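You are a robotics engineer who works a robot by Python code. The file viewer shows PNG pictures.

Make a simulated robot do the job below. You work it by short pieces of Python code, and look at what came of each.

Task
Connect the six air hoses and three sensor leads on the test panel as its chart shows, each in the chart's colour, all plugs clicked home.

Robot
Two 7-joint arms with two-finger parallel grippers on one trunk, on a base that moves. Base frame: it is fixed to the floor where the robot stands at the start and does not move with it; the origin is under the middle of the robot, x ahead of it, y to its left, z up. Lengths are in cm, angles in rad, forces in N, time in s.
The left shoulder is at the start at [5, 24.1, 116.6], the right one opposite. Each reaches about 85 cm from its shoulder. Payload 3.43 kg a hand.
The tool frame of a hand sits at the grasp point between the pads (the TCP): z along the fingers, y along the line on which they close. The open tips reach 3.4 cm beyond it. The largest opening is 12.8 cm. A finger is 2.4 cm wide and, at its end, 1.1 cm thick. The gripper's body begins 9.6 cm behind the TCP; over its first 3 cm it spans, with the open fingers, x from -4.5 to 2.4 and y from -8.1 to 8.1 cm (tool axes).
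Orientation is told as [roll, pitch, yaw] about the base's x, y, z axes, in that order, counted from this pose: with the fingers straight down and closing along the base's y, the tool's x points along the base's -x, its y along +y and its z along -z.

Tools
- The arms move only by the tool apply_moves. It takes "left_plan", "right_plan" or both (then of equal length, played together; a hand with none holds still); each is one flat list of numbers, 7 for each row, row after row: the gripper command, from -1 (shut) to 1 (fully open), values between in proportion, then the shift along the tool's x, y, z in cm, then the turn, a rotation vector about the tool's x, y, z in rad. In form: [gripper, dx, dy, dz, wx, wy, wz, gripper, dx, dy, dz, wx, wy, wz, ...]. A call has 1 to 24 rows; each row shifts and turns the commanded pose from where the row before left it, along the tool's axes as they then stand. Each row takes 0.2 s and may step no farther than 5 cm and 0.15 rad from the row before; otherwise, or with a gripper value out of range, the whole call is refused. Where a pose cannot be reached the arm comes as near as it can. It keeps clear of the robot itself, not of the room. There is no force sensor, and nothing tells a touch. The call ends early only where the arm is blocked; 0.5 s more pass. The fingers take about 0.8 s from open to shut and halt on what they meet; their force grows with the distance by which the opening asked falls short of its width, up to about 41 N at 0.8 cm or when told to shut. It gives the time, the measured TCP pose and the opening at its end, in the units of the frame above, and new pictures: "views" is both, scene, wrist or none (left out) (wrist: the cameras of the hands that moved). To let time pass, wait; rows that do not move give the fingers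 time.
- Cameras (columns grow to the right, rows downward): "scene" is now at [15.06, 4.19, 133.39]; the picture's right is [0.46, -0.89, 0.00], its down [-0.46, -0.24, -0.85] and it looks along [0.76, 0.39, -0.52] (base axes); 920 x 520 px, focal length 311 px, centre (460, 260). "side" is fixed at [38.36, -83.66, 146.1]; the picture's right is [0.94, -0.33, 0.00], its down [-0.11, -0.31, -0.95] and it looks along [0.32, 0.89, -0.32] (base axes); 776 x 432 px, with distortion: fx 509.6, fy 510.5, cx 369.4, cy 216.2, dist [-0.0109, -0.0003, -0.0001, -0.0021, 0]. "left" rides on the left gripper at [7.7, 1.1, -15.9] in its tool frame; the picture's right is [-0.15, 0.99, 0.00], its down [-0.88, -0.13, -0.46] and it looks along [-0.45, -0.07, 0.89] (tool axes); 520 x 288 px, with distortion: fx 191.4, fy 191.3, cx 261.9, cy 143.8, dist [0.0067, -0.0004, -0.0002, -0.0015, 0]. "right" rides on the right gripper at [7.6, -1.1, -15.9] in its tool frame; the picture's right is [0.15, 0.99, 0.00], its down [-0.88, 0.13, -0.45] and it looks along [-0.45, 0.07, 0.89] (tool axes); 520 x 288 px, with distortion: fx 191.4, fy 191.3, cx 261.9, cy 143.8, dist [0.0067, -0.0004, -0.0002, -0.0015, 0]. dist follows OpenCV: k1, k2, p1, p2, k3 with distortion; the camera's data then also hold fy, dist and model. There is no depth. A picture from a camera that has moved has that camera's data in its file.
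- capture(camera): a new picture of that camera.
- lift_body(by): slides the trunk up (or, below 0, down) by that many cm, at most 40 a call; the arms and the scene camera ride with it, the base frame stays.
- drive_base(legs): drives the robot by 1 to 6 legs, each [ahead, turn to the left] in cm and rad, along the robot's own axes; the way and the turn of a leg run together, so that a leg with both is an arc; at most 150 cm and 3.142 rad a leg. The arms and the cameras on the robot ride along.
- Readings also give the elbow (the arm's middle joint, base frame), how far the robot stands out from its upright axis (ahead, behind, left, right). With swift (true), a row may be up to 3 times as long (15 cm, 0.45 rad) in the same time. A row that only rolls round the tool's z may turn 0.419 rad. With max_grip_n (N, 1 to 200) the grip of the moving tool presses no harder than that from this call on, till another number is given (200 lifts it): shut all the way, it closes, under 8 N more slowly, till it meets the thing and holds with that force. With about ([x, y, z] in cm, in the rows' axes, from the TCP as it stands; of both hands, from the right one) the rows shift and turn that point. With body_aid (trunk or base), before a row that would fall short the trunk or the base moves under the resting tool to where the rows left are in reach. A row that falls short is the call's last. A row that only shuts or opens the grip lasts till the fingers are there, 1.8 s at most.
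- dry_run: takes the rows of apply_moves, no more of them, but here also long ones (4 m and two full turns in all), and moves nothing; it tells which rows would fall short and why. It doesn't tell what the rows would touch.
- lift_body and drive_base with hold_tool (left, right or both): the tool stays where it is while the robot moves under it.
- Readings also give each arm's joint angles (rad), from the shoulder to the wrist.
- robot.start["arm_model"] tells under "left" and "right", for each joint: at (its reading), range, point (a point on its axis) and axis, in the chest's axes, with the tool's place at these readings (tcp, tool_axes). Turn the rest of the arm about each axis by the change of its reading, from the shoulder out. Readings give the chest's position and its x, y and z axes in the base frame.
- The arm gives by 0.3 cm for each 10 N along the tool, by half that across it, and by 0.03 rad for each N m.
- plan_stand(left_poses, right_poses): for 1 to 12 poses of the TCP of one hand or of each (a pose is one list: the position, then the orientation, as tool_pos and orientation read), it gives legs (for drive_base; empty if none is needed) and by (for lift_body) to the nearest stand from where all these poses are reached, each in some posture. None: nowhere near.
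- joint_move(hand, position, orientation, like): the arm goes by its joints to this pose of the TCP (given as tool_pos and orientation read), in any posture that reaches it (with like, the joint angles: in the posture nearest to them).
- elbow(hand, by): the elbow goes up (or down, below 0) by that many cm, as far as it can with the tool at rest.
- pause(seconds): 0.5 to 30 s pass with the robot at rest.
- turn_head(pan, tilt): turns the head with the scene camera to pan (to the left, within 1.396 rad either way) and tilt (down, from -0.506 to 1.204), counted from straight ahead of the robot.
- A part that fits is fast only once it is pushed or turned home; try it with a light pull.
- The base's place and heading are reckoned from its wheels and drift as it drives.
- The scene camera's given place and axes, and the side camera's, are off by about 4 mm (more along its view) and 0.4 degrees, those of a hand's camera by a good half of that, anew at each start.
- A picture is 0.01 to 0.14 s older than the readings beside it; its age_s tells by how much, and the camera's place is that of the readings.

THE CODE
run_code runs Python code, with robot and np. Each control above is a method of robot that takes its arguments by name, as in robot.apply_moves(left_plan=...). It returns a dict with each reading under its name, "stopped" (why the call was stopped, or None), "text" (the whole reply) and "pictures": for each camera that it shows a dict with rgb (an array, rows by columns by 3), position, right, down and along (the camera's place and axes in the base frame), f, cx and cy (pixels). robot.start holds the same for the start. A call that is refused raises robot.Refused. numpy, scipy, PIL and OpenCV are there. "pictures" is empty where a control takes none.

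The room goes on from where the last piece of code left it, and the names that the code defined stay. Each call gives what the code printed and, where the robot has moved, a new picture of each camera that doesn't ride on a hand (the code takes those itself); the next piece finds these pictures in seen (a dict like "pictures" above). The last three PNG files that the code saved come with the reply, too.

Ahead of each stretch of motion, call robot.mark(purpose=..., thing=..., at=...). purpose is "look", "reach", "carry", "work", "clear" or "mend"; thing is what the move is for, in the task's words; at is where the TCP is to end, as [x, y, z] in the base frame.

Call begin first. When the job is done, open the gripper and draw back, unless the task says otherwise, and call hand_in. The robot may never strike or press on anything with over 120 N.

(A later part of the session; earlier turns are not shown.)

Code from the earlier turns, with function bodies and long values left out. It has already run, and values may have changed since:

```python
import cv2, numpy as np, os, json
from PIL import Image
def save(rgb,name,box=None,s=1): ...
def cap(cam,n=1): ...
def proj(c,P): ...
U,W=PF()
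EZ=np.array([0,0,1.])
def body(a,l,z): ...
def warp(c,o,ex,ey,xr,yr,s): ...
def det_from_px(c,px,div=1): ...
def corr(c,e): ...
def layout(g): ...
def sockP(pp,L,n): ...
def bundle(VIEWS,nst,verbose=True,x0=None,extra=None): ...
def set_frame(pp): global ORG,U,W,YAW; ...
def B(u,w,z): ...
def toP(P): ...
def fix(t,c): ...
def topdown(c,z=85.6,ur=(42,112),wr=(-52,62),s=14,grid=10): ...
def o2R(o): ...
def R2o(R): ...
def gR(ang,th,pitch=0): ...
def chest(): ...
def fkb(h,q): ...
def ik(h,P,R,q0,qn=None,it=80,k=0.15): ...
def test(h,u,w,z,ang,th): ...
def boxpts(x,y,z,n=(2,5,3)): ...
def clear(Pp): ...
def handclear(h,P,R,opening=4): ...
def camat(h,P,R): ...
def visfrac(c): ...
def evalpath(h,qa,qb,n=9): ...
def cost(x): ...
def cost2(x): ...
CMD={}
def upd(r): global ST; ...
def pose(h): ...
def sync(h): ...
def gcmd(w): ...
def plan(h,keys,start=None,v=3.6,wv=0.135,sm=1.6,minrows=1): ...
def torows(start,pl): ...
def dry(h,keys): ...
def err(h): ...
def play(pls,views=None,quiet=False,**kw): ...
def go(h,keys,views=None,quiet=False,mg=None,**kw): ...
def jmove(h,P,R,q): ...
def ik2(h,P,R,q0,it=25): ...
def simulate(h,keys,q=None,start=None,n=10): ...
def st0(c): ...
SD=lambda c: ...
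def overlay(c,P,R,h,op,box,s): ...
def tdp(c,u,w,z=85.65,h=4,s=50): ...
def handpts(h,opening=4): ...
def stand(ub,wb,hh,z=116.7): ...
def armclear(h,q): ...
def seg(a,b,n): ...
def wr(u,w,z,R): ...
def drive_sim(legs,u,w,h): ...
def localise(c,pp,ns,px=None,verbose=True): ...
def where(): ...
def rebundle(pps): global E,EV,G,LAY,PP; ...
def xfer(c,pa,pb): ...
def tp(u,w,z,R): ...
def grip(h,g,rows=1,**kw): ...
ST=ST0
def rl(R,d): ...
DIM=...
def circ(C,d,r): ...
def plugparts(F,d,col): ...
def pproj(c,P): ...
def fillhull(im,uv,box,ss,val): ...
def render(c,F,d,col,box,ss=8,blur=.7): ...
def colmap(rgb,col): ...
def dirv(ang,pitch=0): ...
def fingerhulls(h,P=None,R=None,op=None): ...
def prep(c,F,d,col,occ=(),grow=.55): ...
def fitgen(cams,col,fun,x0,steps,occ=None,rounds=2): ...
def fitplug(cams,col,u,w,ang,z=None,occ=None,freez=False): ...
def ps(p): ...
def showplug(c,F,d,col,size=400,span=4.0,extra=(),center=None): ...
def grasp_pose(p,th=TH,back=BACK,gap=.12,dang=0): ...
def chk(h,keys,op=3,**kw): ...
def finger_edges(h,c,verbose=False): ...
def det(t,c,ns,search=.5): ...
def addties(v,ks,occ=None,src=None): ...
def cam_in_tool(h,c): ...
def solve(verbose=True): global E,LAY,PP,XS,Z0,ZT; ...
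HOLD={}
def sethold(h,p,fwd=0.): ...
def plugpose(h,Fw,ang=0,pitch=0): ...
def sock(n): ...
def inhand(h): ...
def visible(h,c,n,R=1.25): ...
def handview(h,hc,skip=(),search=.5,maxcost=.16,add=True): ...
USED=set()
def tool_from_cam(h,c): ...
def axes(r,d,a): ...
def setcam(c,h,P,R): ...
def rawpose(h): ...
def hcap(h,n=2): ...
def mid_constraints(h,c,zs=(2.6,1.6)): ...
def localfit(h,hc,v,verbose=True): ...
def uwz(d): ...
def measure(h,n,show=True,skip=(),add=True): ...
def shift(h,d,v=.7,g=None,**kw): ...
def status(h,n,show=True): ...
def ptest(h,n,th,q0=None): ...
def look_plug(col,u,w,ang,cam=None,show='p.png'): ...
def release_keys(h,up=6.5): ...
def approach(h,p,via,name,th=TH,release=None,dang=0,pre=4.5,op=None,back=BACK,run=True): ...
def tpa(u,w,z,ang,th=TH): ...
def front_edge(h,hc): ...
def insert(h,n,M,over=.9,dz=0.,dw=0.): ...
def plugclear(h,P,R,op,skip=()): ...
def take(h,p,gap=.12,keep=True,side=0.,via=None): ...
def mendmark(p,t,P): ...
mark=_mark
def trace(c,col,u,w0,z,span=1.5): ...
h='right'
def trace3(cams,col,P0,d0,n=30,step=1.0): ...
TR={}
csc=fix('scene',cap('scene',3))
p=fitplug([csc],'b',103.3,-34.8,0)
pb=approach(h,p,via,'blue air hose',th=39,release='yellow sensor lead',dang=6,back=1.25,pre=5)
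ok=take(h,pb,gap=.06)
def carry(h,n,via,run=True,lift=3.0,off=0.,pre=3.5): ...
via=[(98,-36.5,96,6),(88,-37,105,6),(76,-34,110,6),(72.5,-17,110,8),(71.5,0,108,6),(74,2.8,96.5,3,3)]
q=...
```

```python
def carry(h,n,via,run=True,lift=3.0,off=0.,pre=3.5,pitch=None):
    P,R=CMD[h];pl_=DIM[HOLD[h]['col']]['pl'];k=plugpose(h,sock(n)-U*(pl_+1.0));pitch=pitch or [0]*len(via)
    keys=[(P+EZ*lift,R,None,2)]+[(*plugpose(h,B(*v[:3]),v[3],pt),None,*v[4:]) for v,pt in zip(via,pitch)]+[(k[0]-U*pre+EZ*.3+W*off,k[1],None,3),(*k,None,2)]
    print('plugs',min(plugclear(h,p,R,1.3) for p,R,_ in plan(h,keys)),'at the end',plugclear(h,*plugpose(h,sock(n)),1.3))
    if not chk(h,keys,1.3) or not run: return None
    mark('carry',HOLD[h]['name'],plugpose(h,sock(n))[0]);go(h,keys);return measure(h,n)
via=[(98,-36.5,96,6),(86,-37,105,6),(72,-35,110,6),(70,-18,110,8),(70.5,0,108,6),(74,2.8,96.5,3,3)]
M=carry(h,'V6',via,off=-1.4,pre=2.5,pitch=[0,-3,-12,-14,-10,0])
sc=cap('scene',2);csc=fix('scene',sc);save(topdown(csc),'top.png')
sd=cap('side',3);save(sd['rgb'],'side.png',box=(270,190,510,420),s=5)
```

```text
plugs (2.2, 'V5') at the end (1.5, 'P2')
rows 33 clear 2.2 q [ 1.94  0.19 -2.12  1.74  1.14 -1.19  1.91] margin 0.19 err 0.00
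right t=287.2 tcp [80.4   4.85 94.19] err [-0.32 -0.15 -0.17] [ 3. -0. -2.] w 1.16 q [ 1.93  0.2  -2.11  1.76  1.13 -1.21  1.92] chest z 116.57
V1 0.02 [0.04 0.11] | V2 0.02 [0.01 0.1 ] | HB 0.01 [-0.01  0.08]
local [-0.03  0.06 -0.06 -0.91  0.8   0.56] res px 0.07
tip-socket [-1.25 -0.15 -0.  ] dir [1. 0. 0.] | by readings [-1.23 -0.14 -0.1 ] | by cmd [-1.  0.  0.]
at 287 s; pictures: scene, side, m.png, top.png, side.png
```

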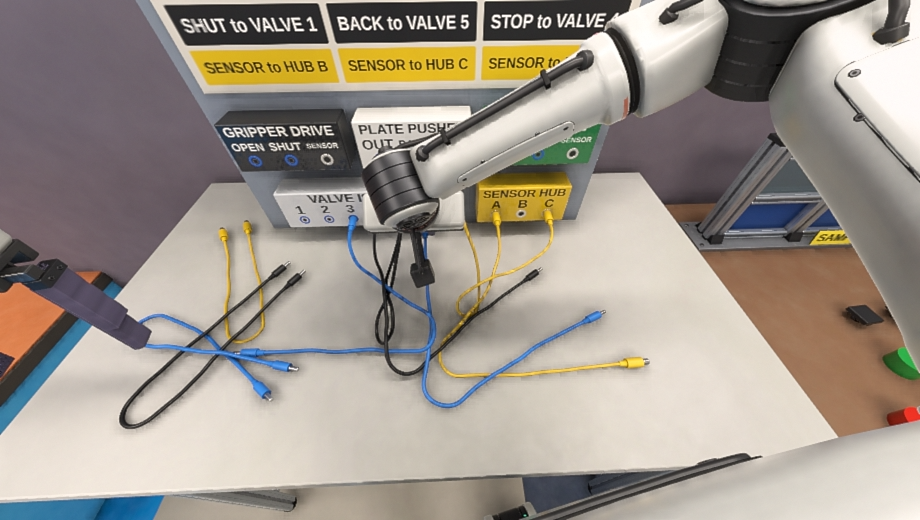

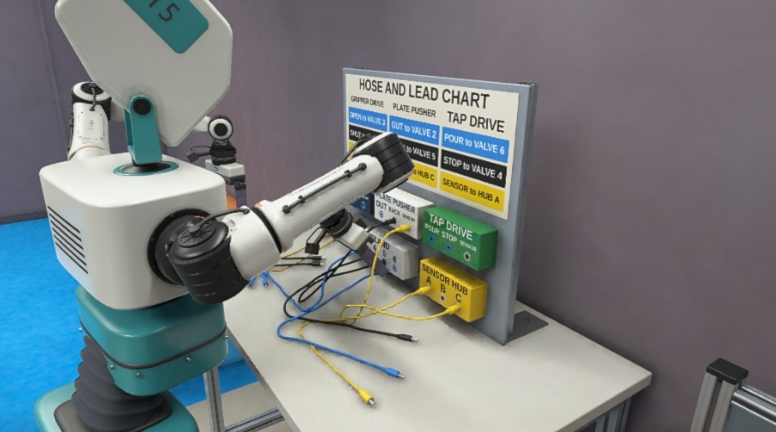

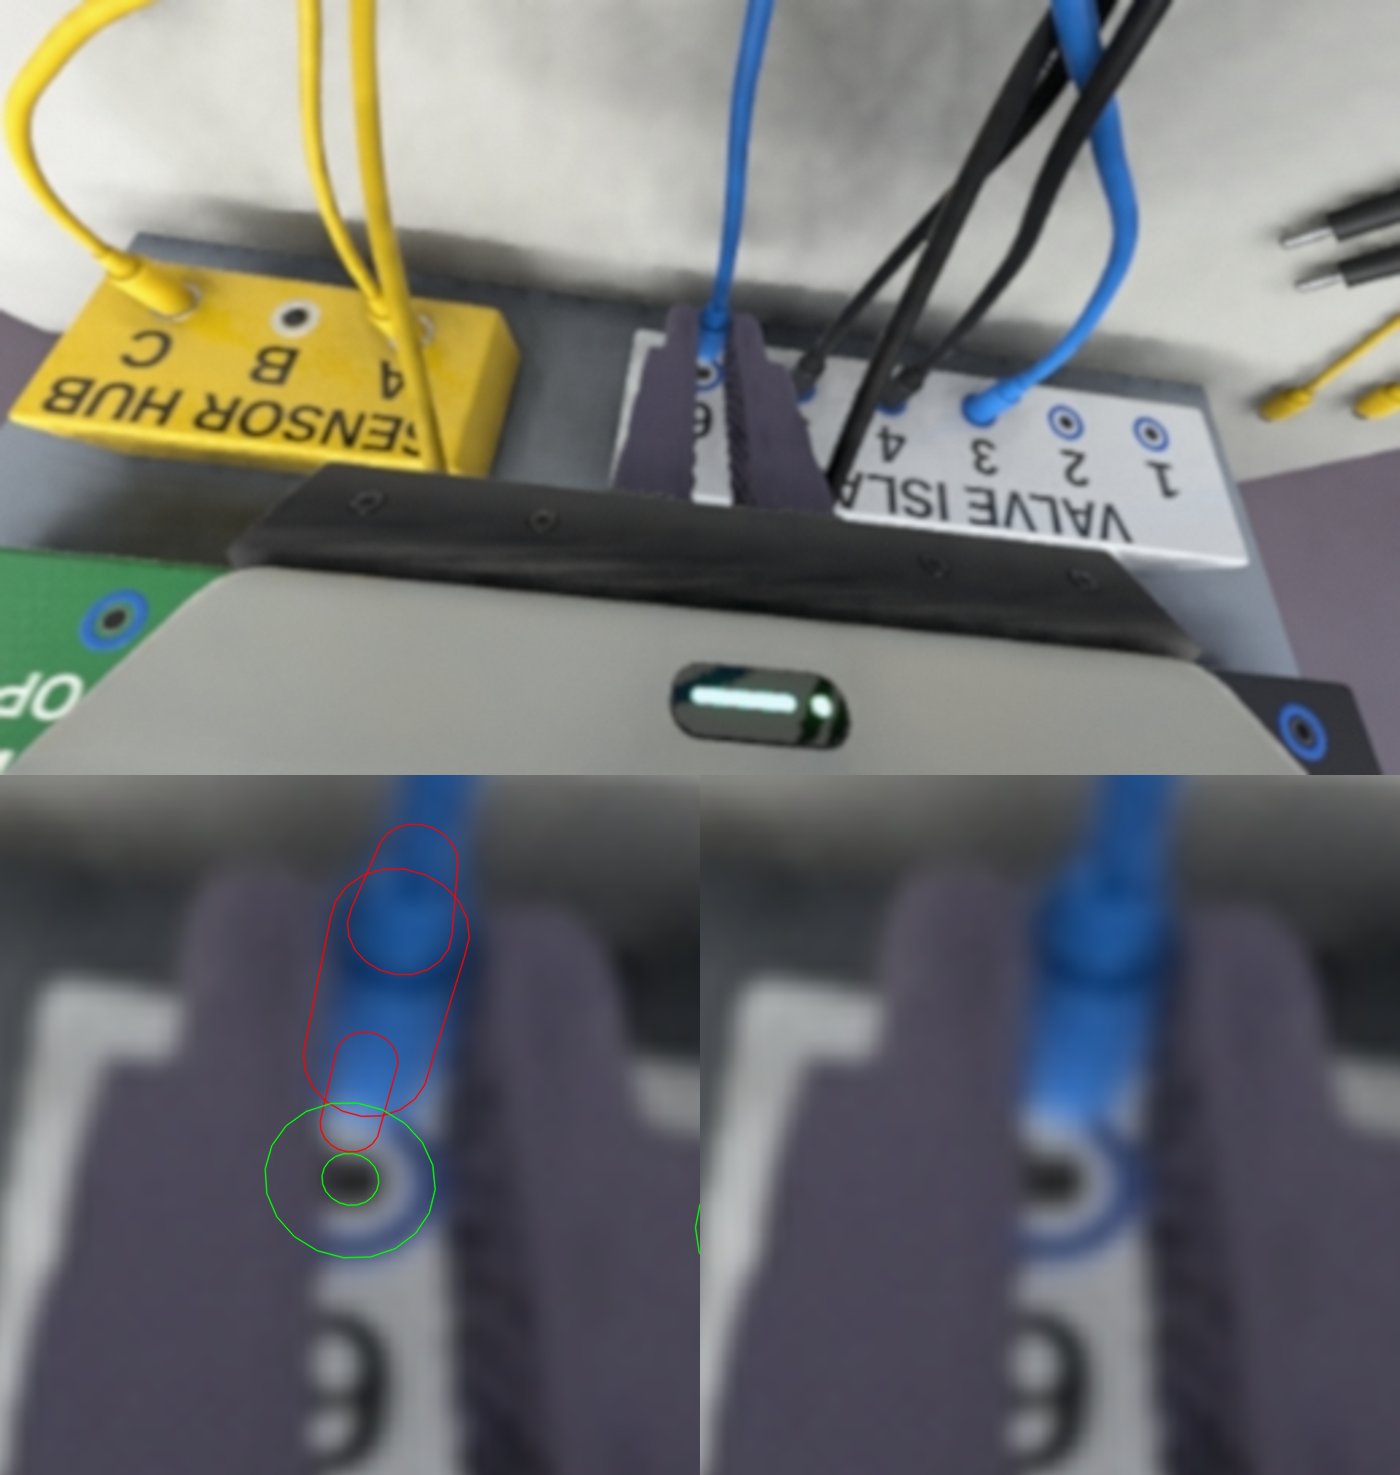

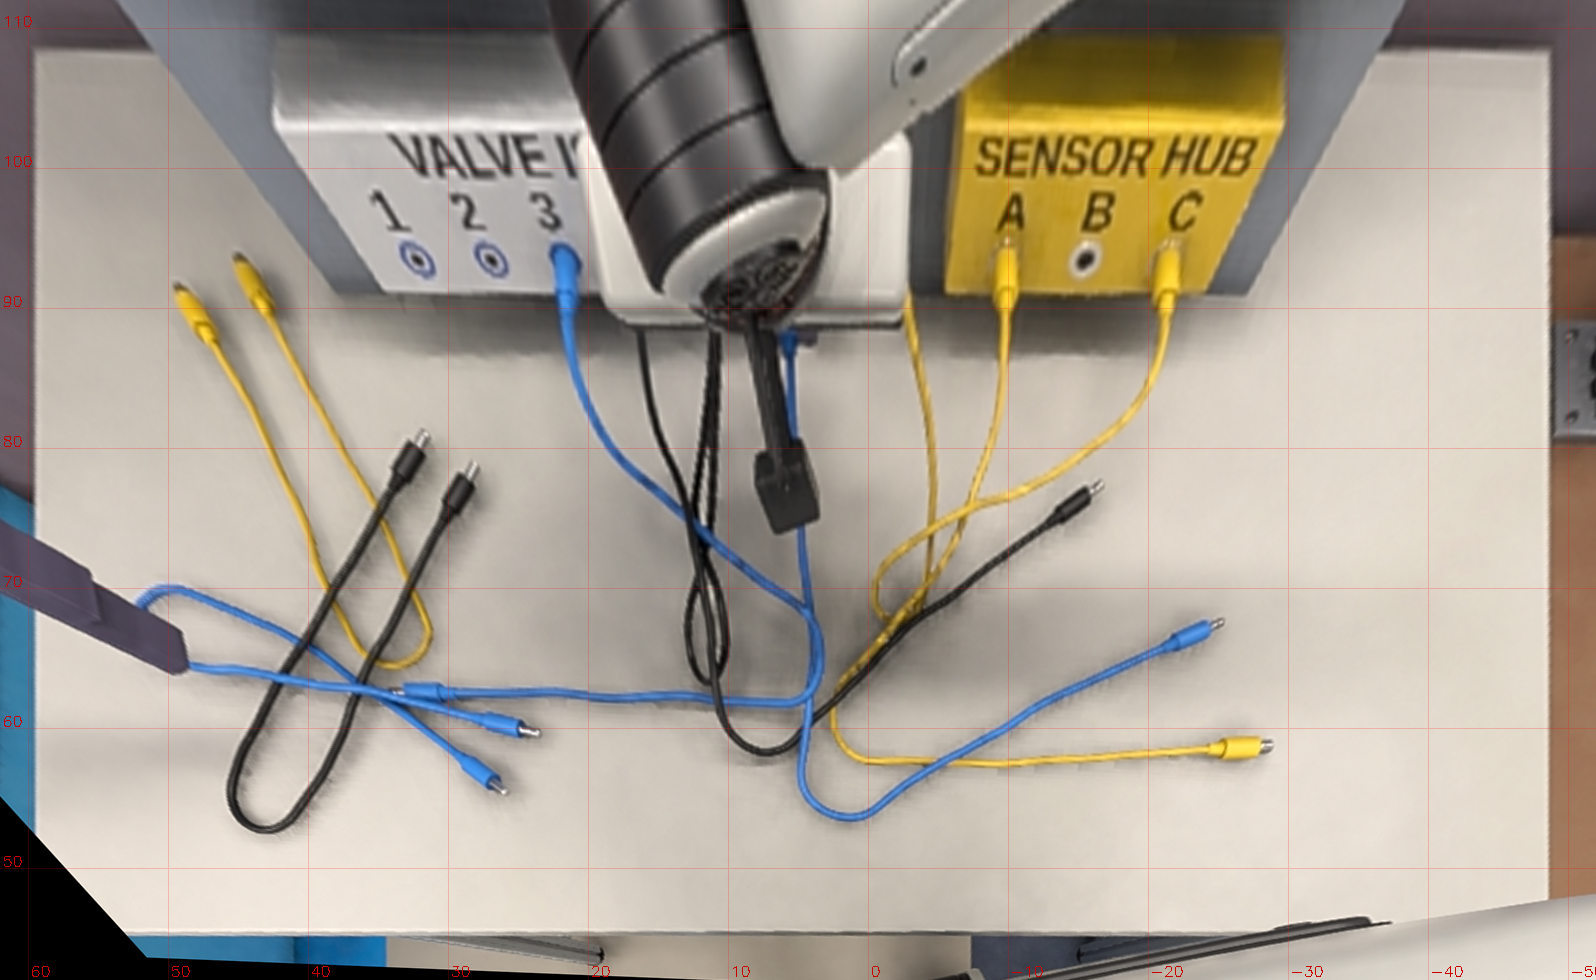

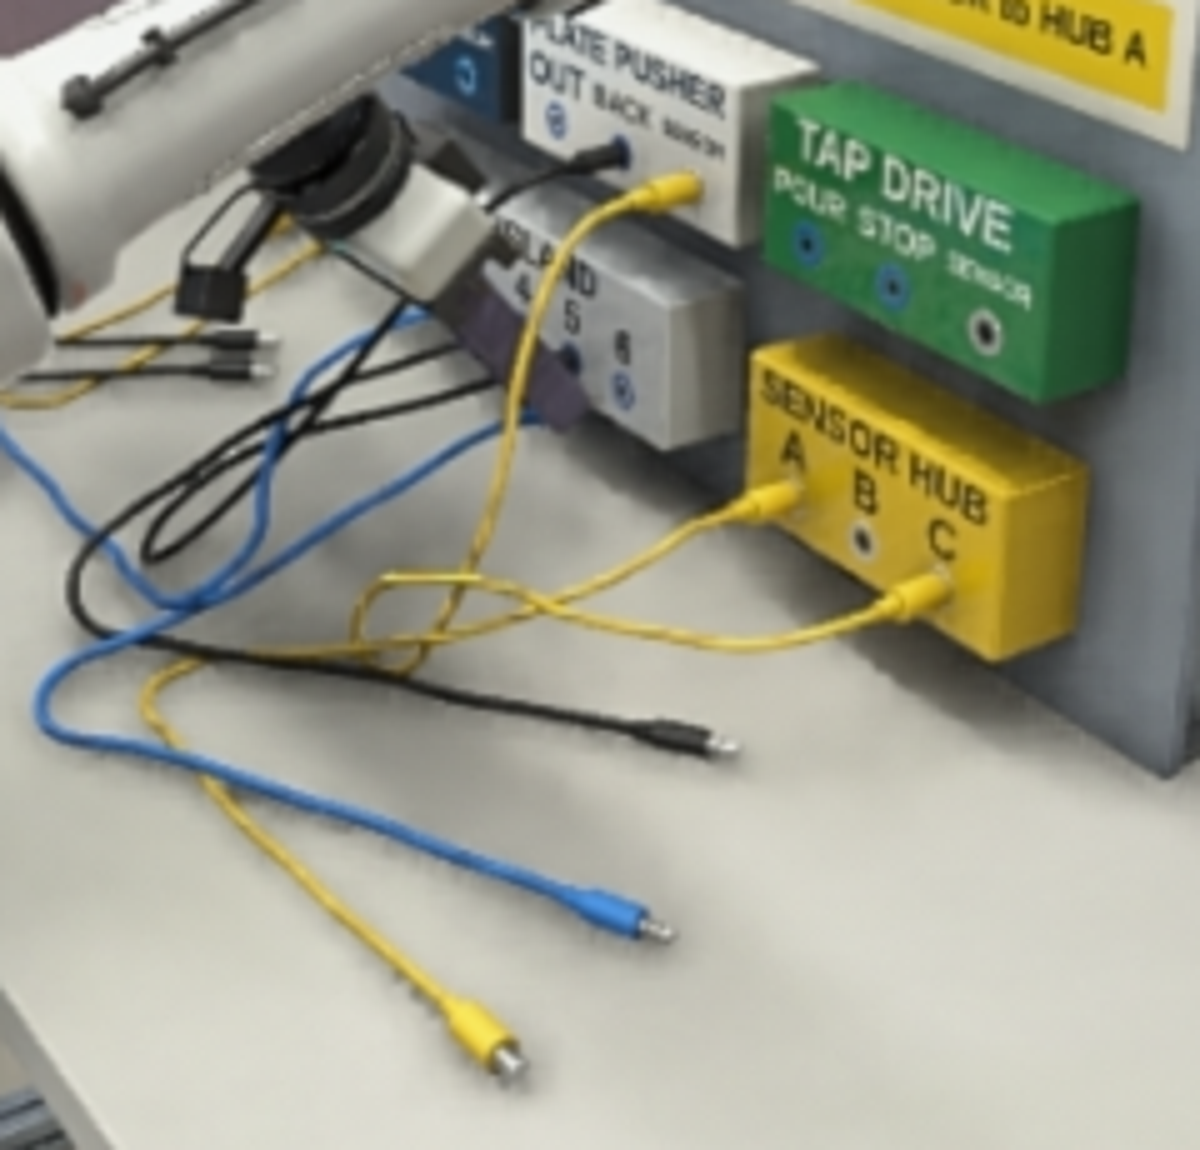

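```python
def insert(h,n,M,over=.9,dz=0.,dw=0.,pull=.3):
    H=HOLD[h];pl_=DIM[H['col']]['pl'];e=uwz(M['tip']-sock(n));assert abs(e[1])<.6 and abs(e[2])<.6 and -1.7<e[0]<-.4
    P,R=CMD[h];c_=-((e[1]-dw)*W+(e[2]-dz)*EZ);mark('work',H['name'],plugpose(h,sock(n))[0])
    go(h,[(P+c_+U*(-e[0]-.5),R,None,.6),(P+c_+U*(-e[0]+pl_+over),R,None,.55)],sm=1.0,quiet=True)
    s1=status(h,n);ims=[s1['im']];ok=False
    if -.22<s1['e'][0]<.35:
        cu=uwz(CMD[h][0]+CMD[h][1]@H['F']-sock(n))[0]
        shift(h,-U*(cu-s1['e'][0]+pull),.8,quiet=True);s2=status(h,n);ims.append(s2['im'])
        ok=abs(s2['e'][0]-s1['e'][0])<.07
    save(np.vstack(ims),'i.png');print(n,'HOME AND HOLDS' if ok else 'NOT SURE','width',ST[h+'_width'])
    if ok: USED.add(n)
    return ok
ok=insert('right','V6',M)
sd=cap('side',3);save(sd['rgb'],'side.png',box=(330,200,450,300),s=9)
```

```text
V1 0.03 [ 0.17 -0.03] | V2 0.02 [ 0.14 -0.03] | HB 0.01 [-0.   -0.05]
F-socket seen [ 0.11 -0.02 -0.09] read [ 0.18 -0.07 -0.08] cmd [1.15 0.15 0.  ] rot err [ 3.  8. -3.]
V1 0.03 [ 0.16 -0.05] | V2 0.02 [ 0.13 -0.05] | HB 0.01 [-0.03 -0.07]
F-socket seen [ 0.1  -0.03 -0.09] read [ 0.18 -0.07 -0.08] cmd [-0.19  0.15  0.  ] rot err [-3. -9. -0.]
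V6 HOME AND HOLDS width 1.16
at 290 s; pictures: scene, side, i.png, side.png
```

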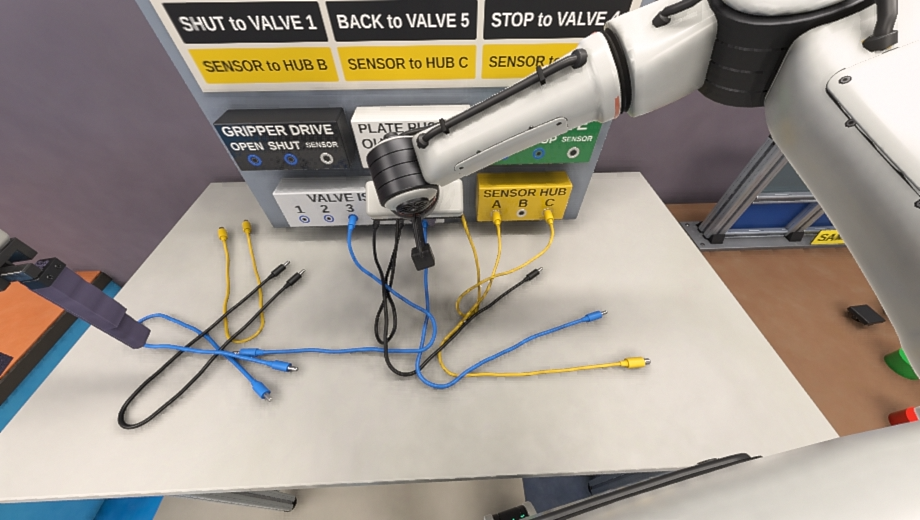

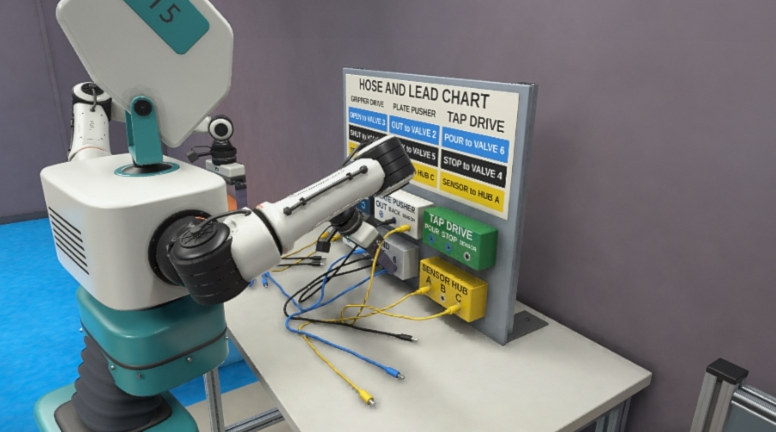

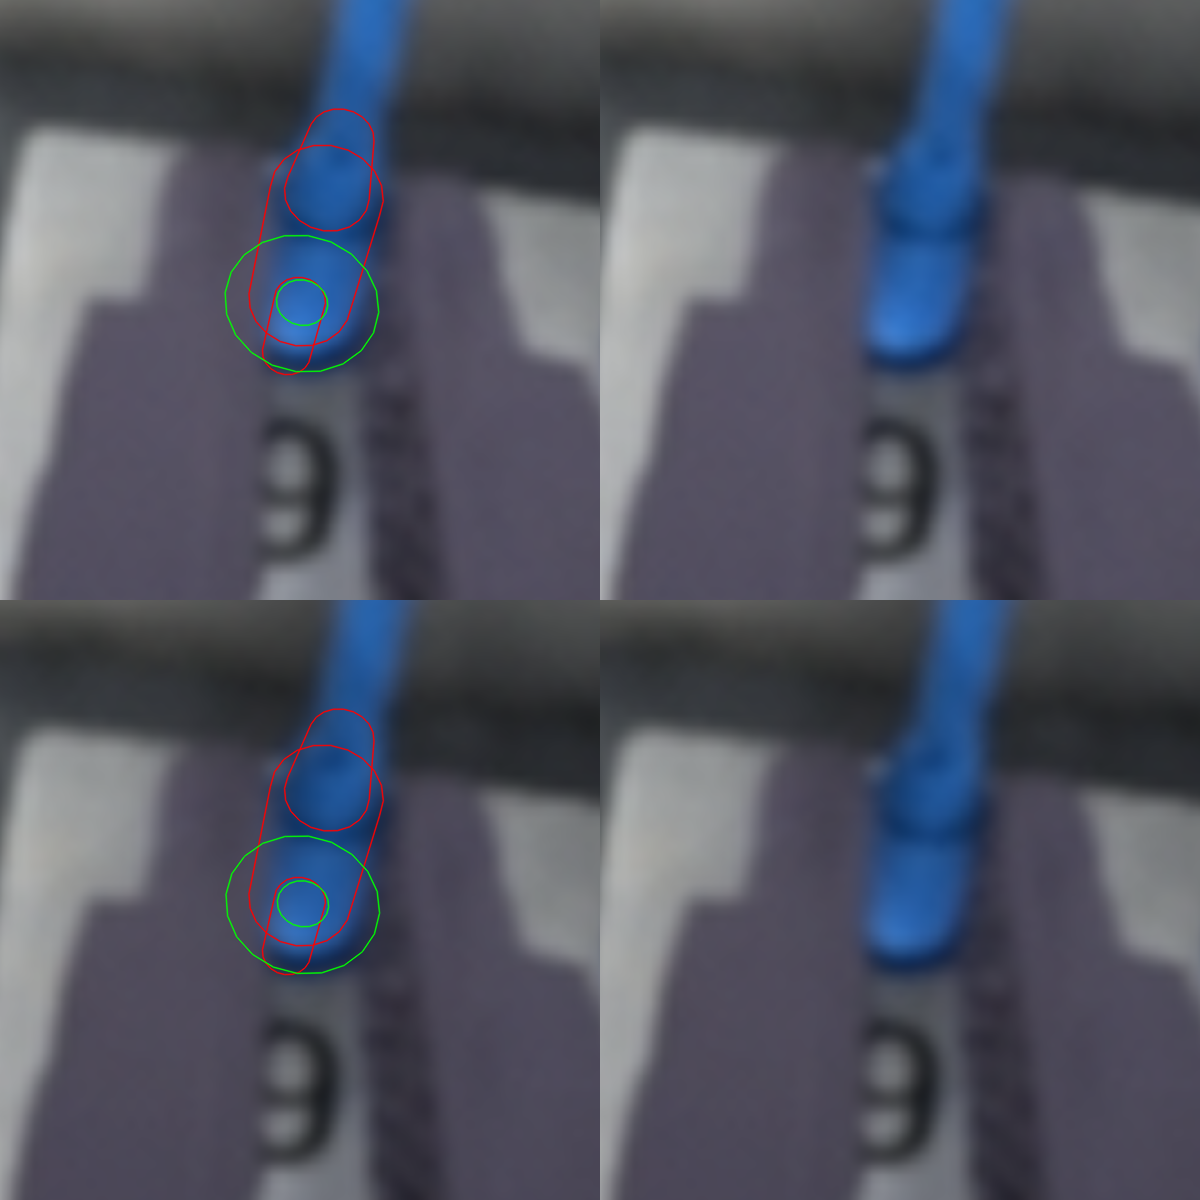

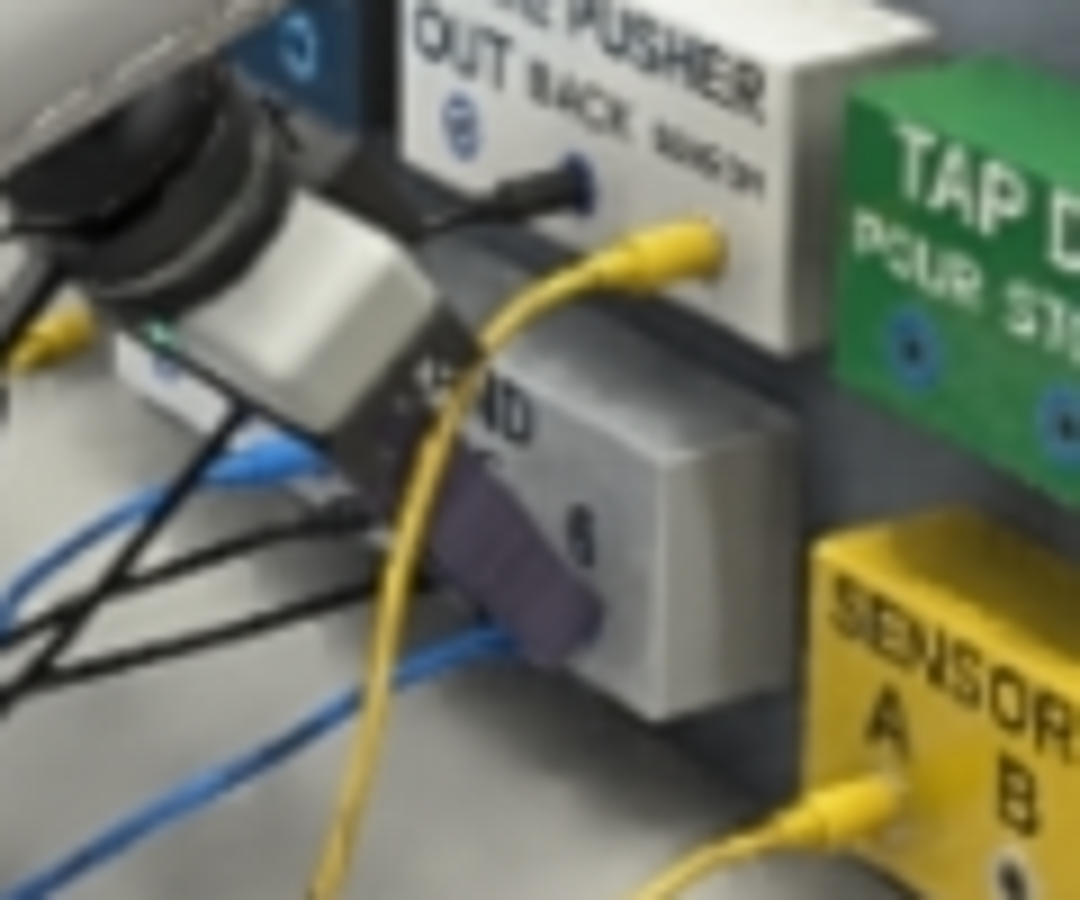

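```python
def cableclear(h,P,R,op,trs):
    o=op/2;bx=[((-1.2,1.2),(o,o+1.1),(.2,3.4)),((-1.2,1.2),(-o-1.1,-o),(.2,3.4)),((-1.2,1.2),(o,o+1.9),(-9.6,.2)),((-1.2,1.2),(-o-1.9,-o),(-9.6,.2)),((-2.4,2.4),(-6.45,6.45),(-14.7,-9.6)),((-4.5,-2.4),(-1.9,1.9),(-14.5,-9.6)),((6.3,11),(-3,3),(-20,-15.3))]
    out={}
    for n,t in trs.items():
        Q=(t-P)@R;d=99
        for b in bx:
            b=np.array(b);q=np.maximum(b[:,0]-Q,Q-b[:,1]);d=min(d,(np.linalg.norm(np.maximum(q,0),axis=1)+np.minimum(q.max(1),0)).min())
        out[n]=round(float(d-.3),1)
    return out
pk=look_plug('k',75.9,-14.7,-54)
trs={n:TR[n] for n in('P3','HC','HA')}
Pg,Rg=grasp_pose(pk,20,1.4);nrm=np.cross(EZ,pk['d']);g=gcmd(2.4)
keys=release_keys(h,8)+[(*tpa(72,1.5,103,-8,32),g),(*tpa(69.5,-12,98,-40,24),g),(Pg-nrm*3.8+EZ*4,Rg,g),(Pg-nrm*3.8+EZ*2,Rg,g,2)]
for p_,R_,_ in plan(h,keys): print(toP(p_+3.4*R_[:,2]).round(1),cableclear(h,p_,R_,2.4,trs),plugclear(h,p_,R_,2.4))
print(cableclear(h,Pg,Rg,2.4,trs));chk(h,keys,2.4)
```

```text
scene k u=75.90 w=-14.64 z=85.52 ang=-53.8 score=0.972
[84.8  5.1 92.2] {'P3': 1.5, 'HC': 12.3, 'HA': 10.6} (0.4, 'V6')
[83.7  5.1 93.7] {'P3': 2.4, 'HC': 12.6, 'HA': 11.1} (1.1, 'V6')
[81.9  5.1 95.8] {'P3': 2.4, 'HC': 12.7, 'HA': 11.7} (3.3, 'V6')
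[79.8  4.9 97.9] {'P3': 2.2, 'HC': 12.6, 'HA': 12.5} (4.2, 'P2')
[77.2  3.9 99.7] {'P3': 2.2, 'HC': 12.1, 'HA': 13.2} (5.0, 'P2')
[ 74.4   2.6 101.5] {'P3': 3.0, 'HC': 12.3, 'HA': 14.1} (6.6, 'P2')
[ 72.2   0.8 102.4] {'P3': 4.9, 'HC': 12.7, 'HA': 14.5} (8.8, 'P2')
[ 71.4  -2.1 101.7] {'P3': 4.5, 'HC': 11.8, 'HA': 13.3} (9.1, 'P3')
[ 70.8  -5.2 100.5] {'P3': 4.3, 'HC': 10.7, 'HA': 12.1} (10.2, 'P3')
[70.2 -8.2 99.4] {'P3': 5.5, 'HC': 9.6, 'HA': 10.8} (11.7, 'P3')
[ 69.8 -11.1  98.1] {'P3': 6.8, 'HC': 8.4, 'HA': 9.7} (12.1, 'HA')
[ 70.3 -13.2  95.8] {'P3': 7.4, 'HC': 6.2, 'HA': 8.1} (11.0, 'HA')
[ 71.4 -14.8  92.9] {'P3': 7.4, 'HC': 3.5, 'HA': 6.6} (9.3, 'HC')
[ 72.4 -16.2  90.1] {'P3': 6.2, 'HC': 1.7, 'HA': 6.2} (7.7, 'HC')
[ 72.7 -16.7  88.1] {'P3': 5.5, 'HC': 1.5, 'HA': 5.7} (7.6, 'HC')
[ 72.7 -16.7  87.5] {'P3': 5.2, 'HC': 1.1, 'HA': 5.5} (7.6, 'HC')
{'P3': 2.5, 'HC': 0.3, 'HA': 2.0}
rows 16 clear 0.8 q [ 1.93  0.7  -2.12  2.04  1.45 -1.44  2.46] margin 0.36 err 0.00
at 290 s; pictures: scene, side, p.png
```

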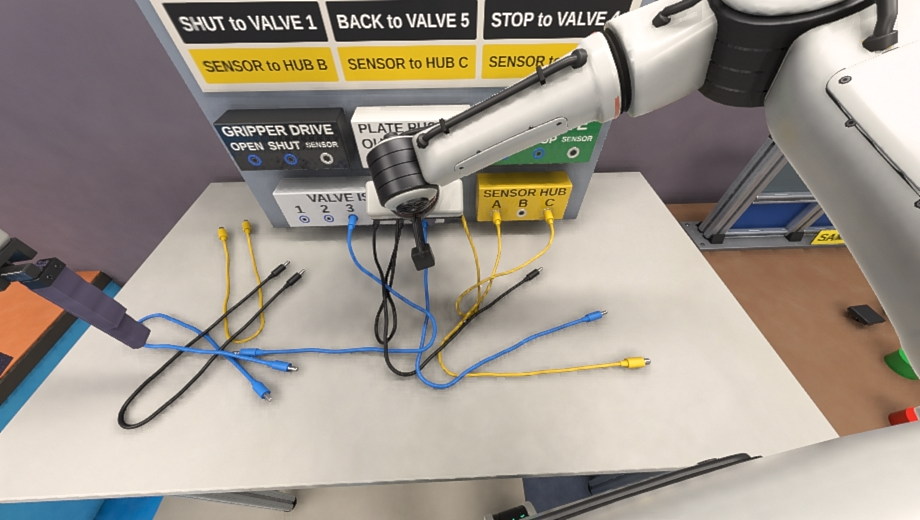

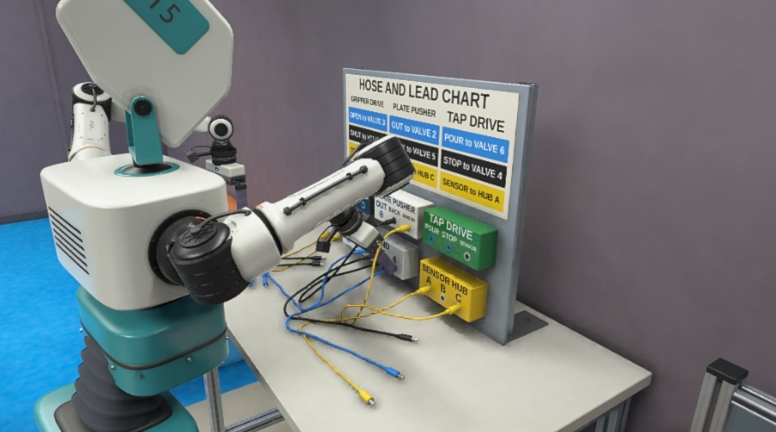

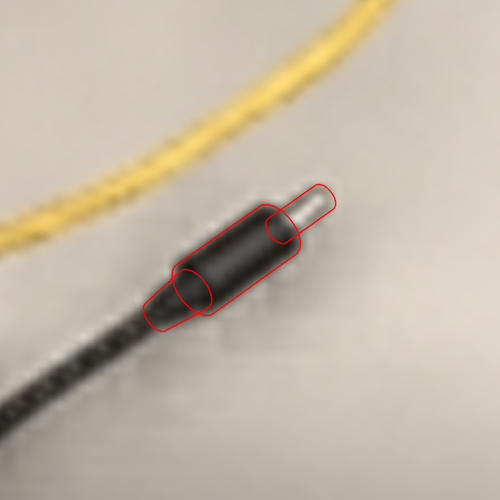

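```python
mark('clear','blue air hose',keys[1][0]);grip(h,gcmd(2.4),quiet=True)
mark('reach','black air hose',Pg);go(h,keys)
hc=hcap(h);c=fix(h,hc);p2=fitplug([c],'k',pk['u'],pk['w'],pk['ang'],occ=[fingerhulls(h)]);print('hand ',ps(p2),'diff',uwz(p2['F']-pk['F']))
big=np.array(Image.fromarray(hc['rgb']).resize((1300,720),Image.BICUBIC))
for uv in proj(c,TR['HC'])*2.5: cv2.circle(big,tuple(uv.round().astype(int)),2,(255,0,0),-1)
save(np.vstack([big,np.hstack([showplug(c,q['F'],q['d'],'k',650,4.5) for q in (pk,p2)])]),'p.png')
```

```text
right t=294.5 tcp [ 71.96 -15.91  90.5 ] err [-0.06 -0.13 -0.15] [-3. -5. -2.] w 2.44 q [ 1.97  0.67 -2.19  2.04  1.46 -1.38  2.47] chest z 116.65
hand  k u=75.48 w=-14.23 z=85.52 ang=-54.1 score=0.881 diff [-0.42  0.4   0.  ]
at 294 s; pictures: scene, side, p.png
```

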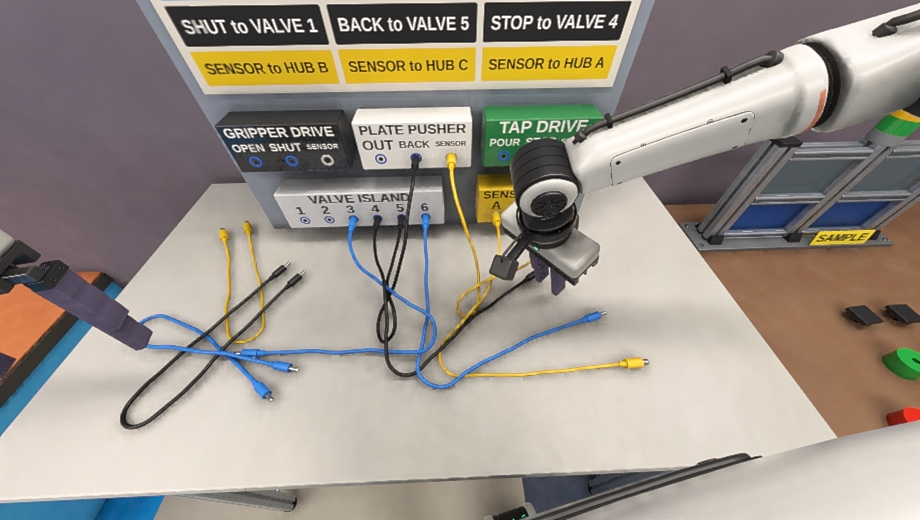

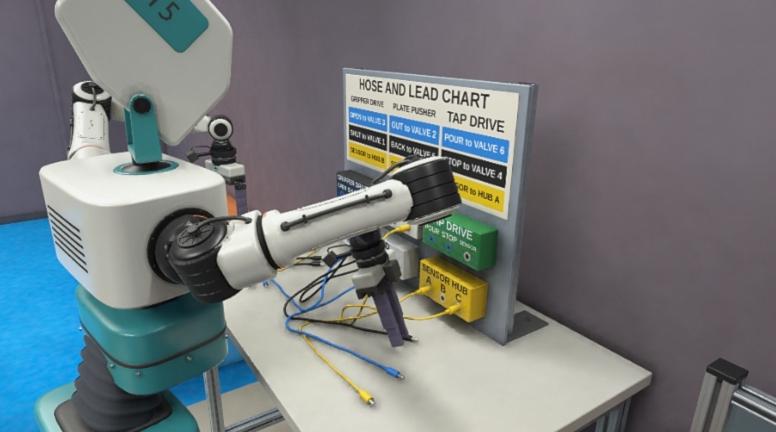

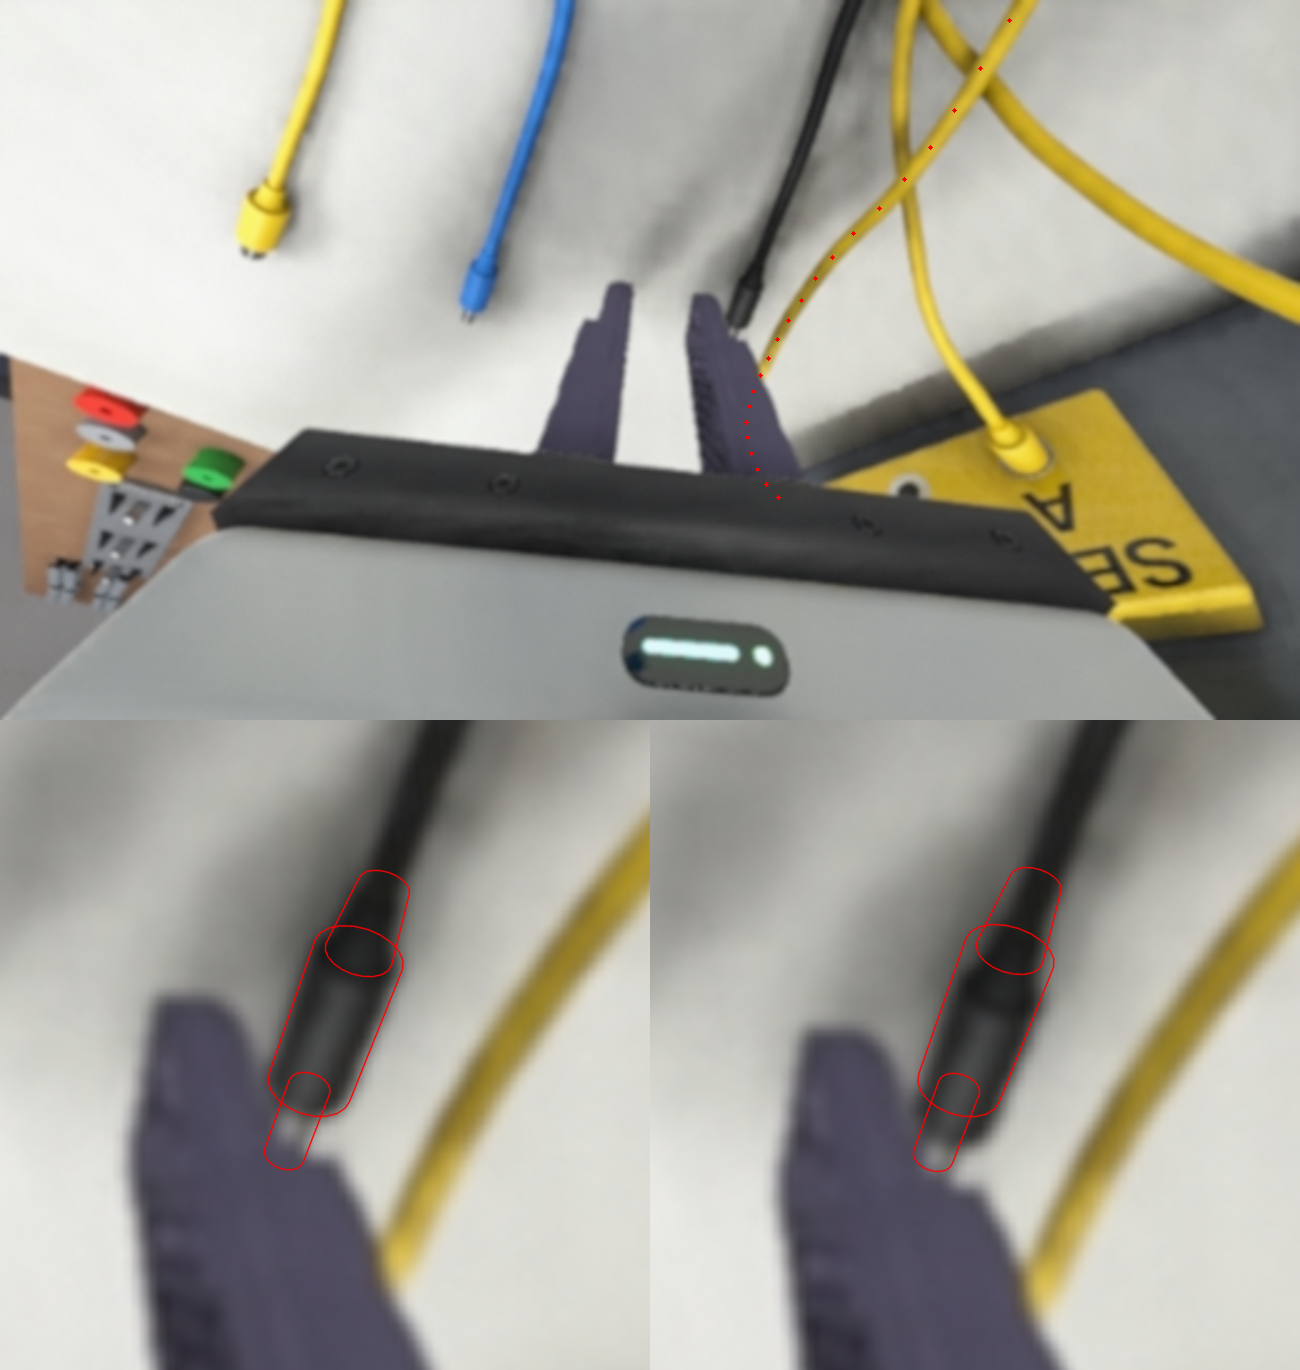

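```python
pb=dict(pk,th=20,dang=0,back=1.35,name='black air hose')
ok=take(h,pb,via=[EZ*1.9]);print(ok)
hc=hcap(h);save(hc['rgb'],'h.png',s=2.5)
```

```text
height error before closing -0.07
right t=296.5 tcp [ 75.02 -13.58  88.54] err [-0.1  -0.01 -0.11] [ 3. -4. -3.] w 1.15 q [ 1.89  0.57 -2.17  1.88  1.47 -1.36  2.42] chest z 116.65
hold [-1.29  0.    3.79] front edge -0.03 height error -0.01
True
at 297 s; pictures: scene, side, g.png, h.png
```

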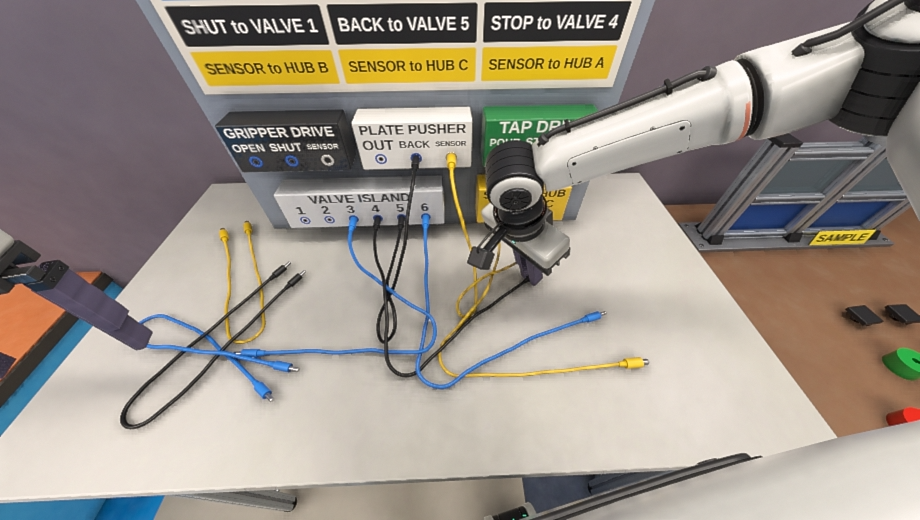

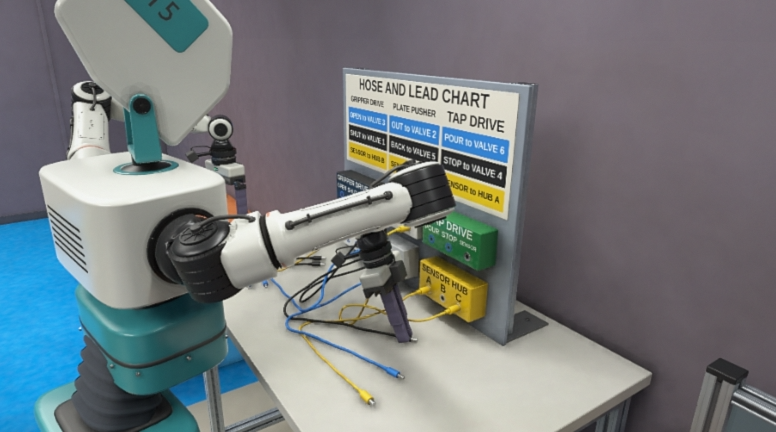

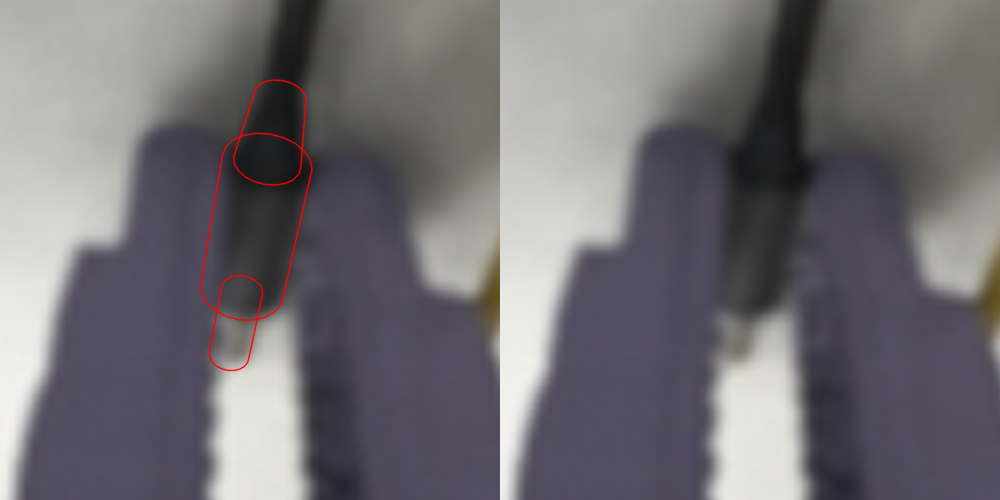

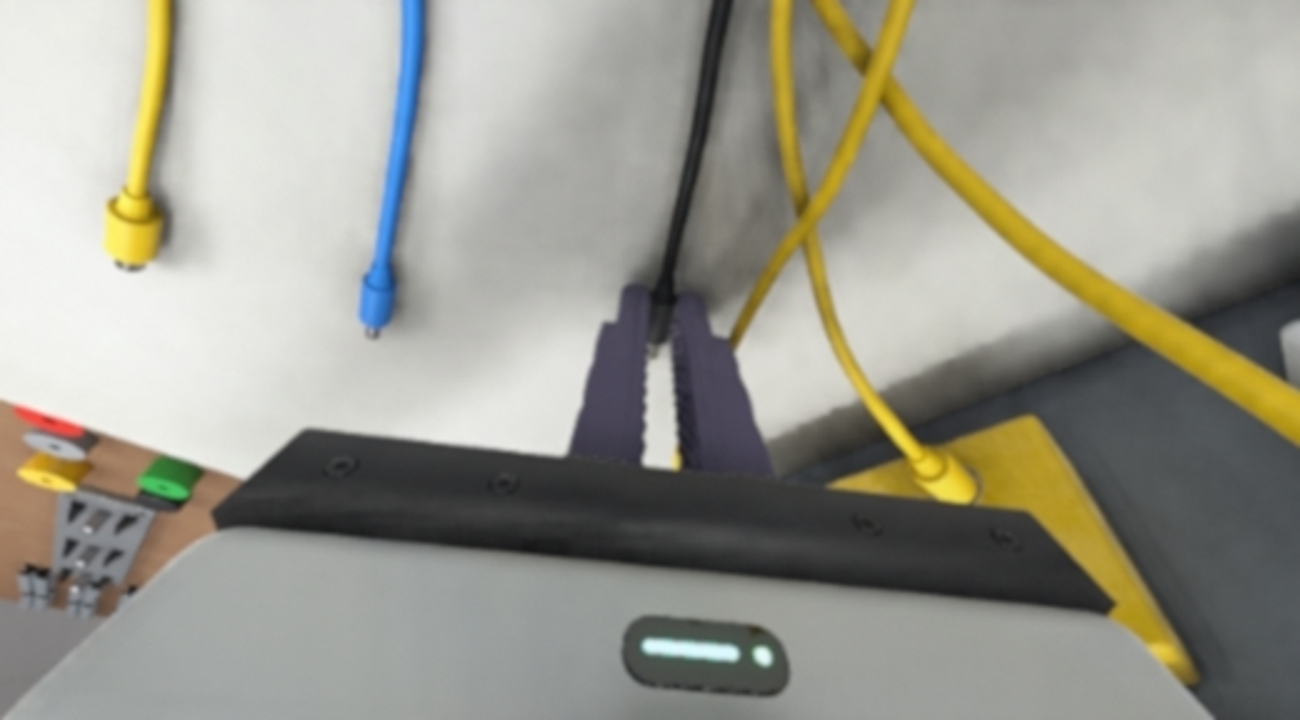

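```python
M=carry(h,'T2',[(74.4,-17,88,-53,2.2),(74.3,-16.5,95,-38),(76.5,-15,102.5,-10)],lift=.8)
sc=cap('scene',2);csc=fix('scene',sc);save(topdown(csc),'top.png')
```

```text
plugs (6.1, 'HA') at the end (11.3, 'P3')
rows 13 clear 2.6 q [ 2.14  0.82 -1.92  1.78  1.65 -1.42  1.12] margin 0.41 err 0.00
right t=299.5 tcp [ 81.5  -14.6  106.99] err [-0.11 -0.1  -0.12] [ 2. -4.  1.] w 1.15 q [ 2.19  0.81 -1.98  1.79  1.67 -1.39  1.13] chest z 116.6
P1 0.08 [-0.07  0.05] | T3 0.02 [-0.07 -0.03] | V1 0.13 [-0.03  0.03] | V2 0.11 [-0.05  0.03] | HB 0.48 [-0.26 -0.09]
local [-0.05  0.01 -0.03  0.94 -0.11  1.24] res px 0.10
tip-socket [-1.03 -0.21 -0.07] dir [ 1. -0.  0.] | by readings [-1.01 -0.15 -0.08] | by cmd [-1.  0.  0.]
at 300 s; pictures: scene, side, m.png, top.png
```

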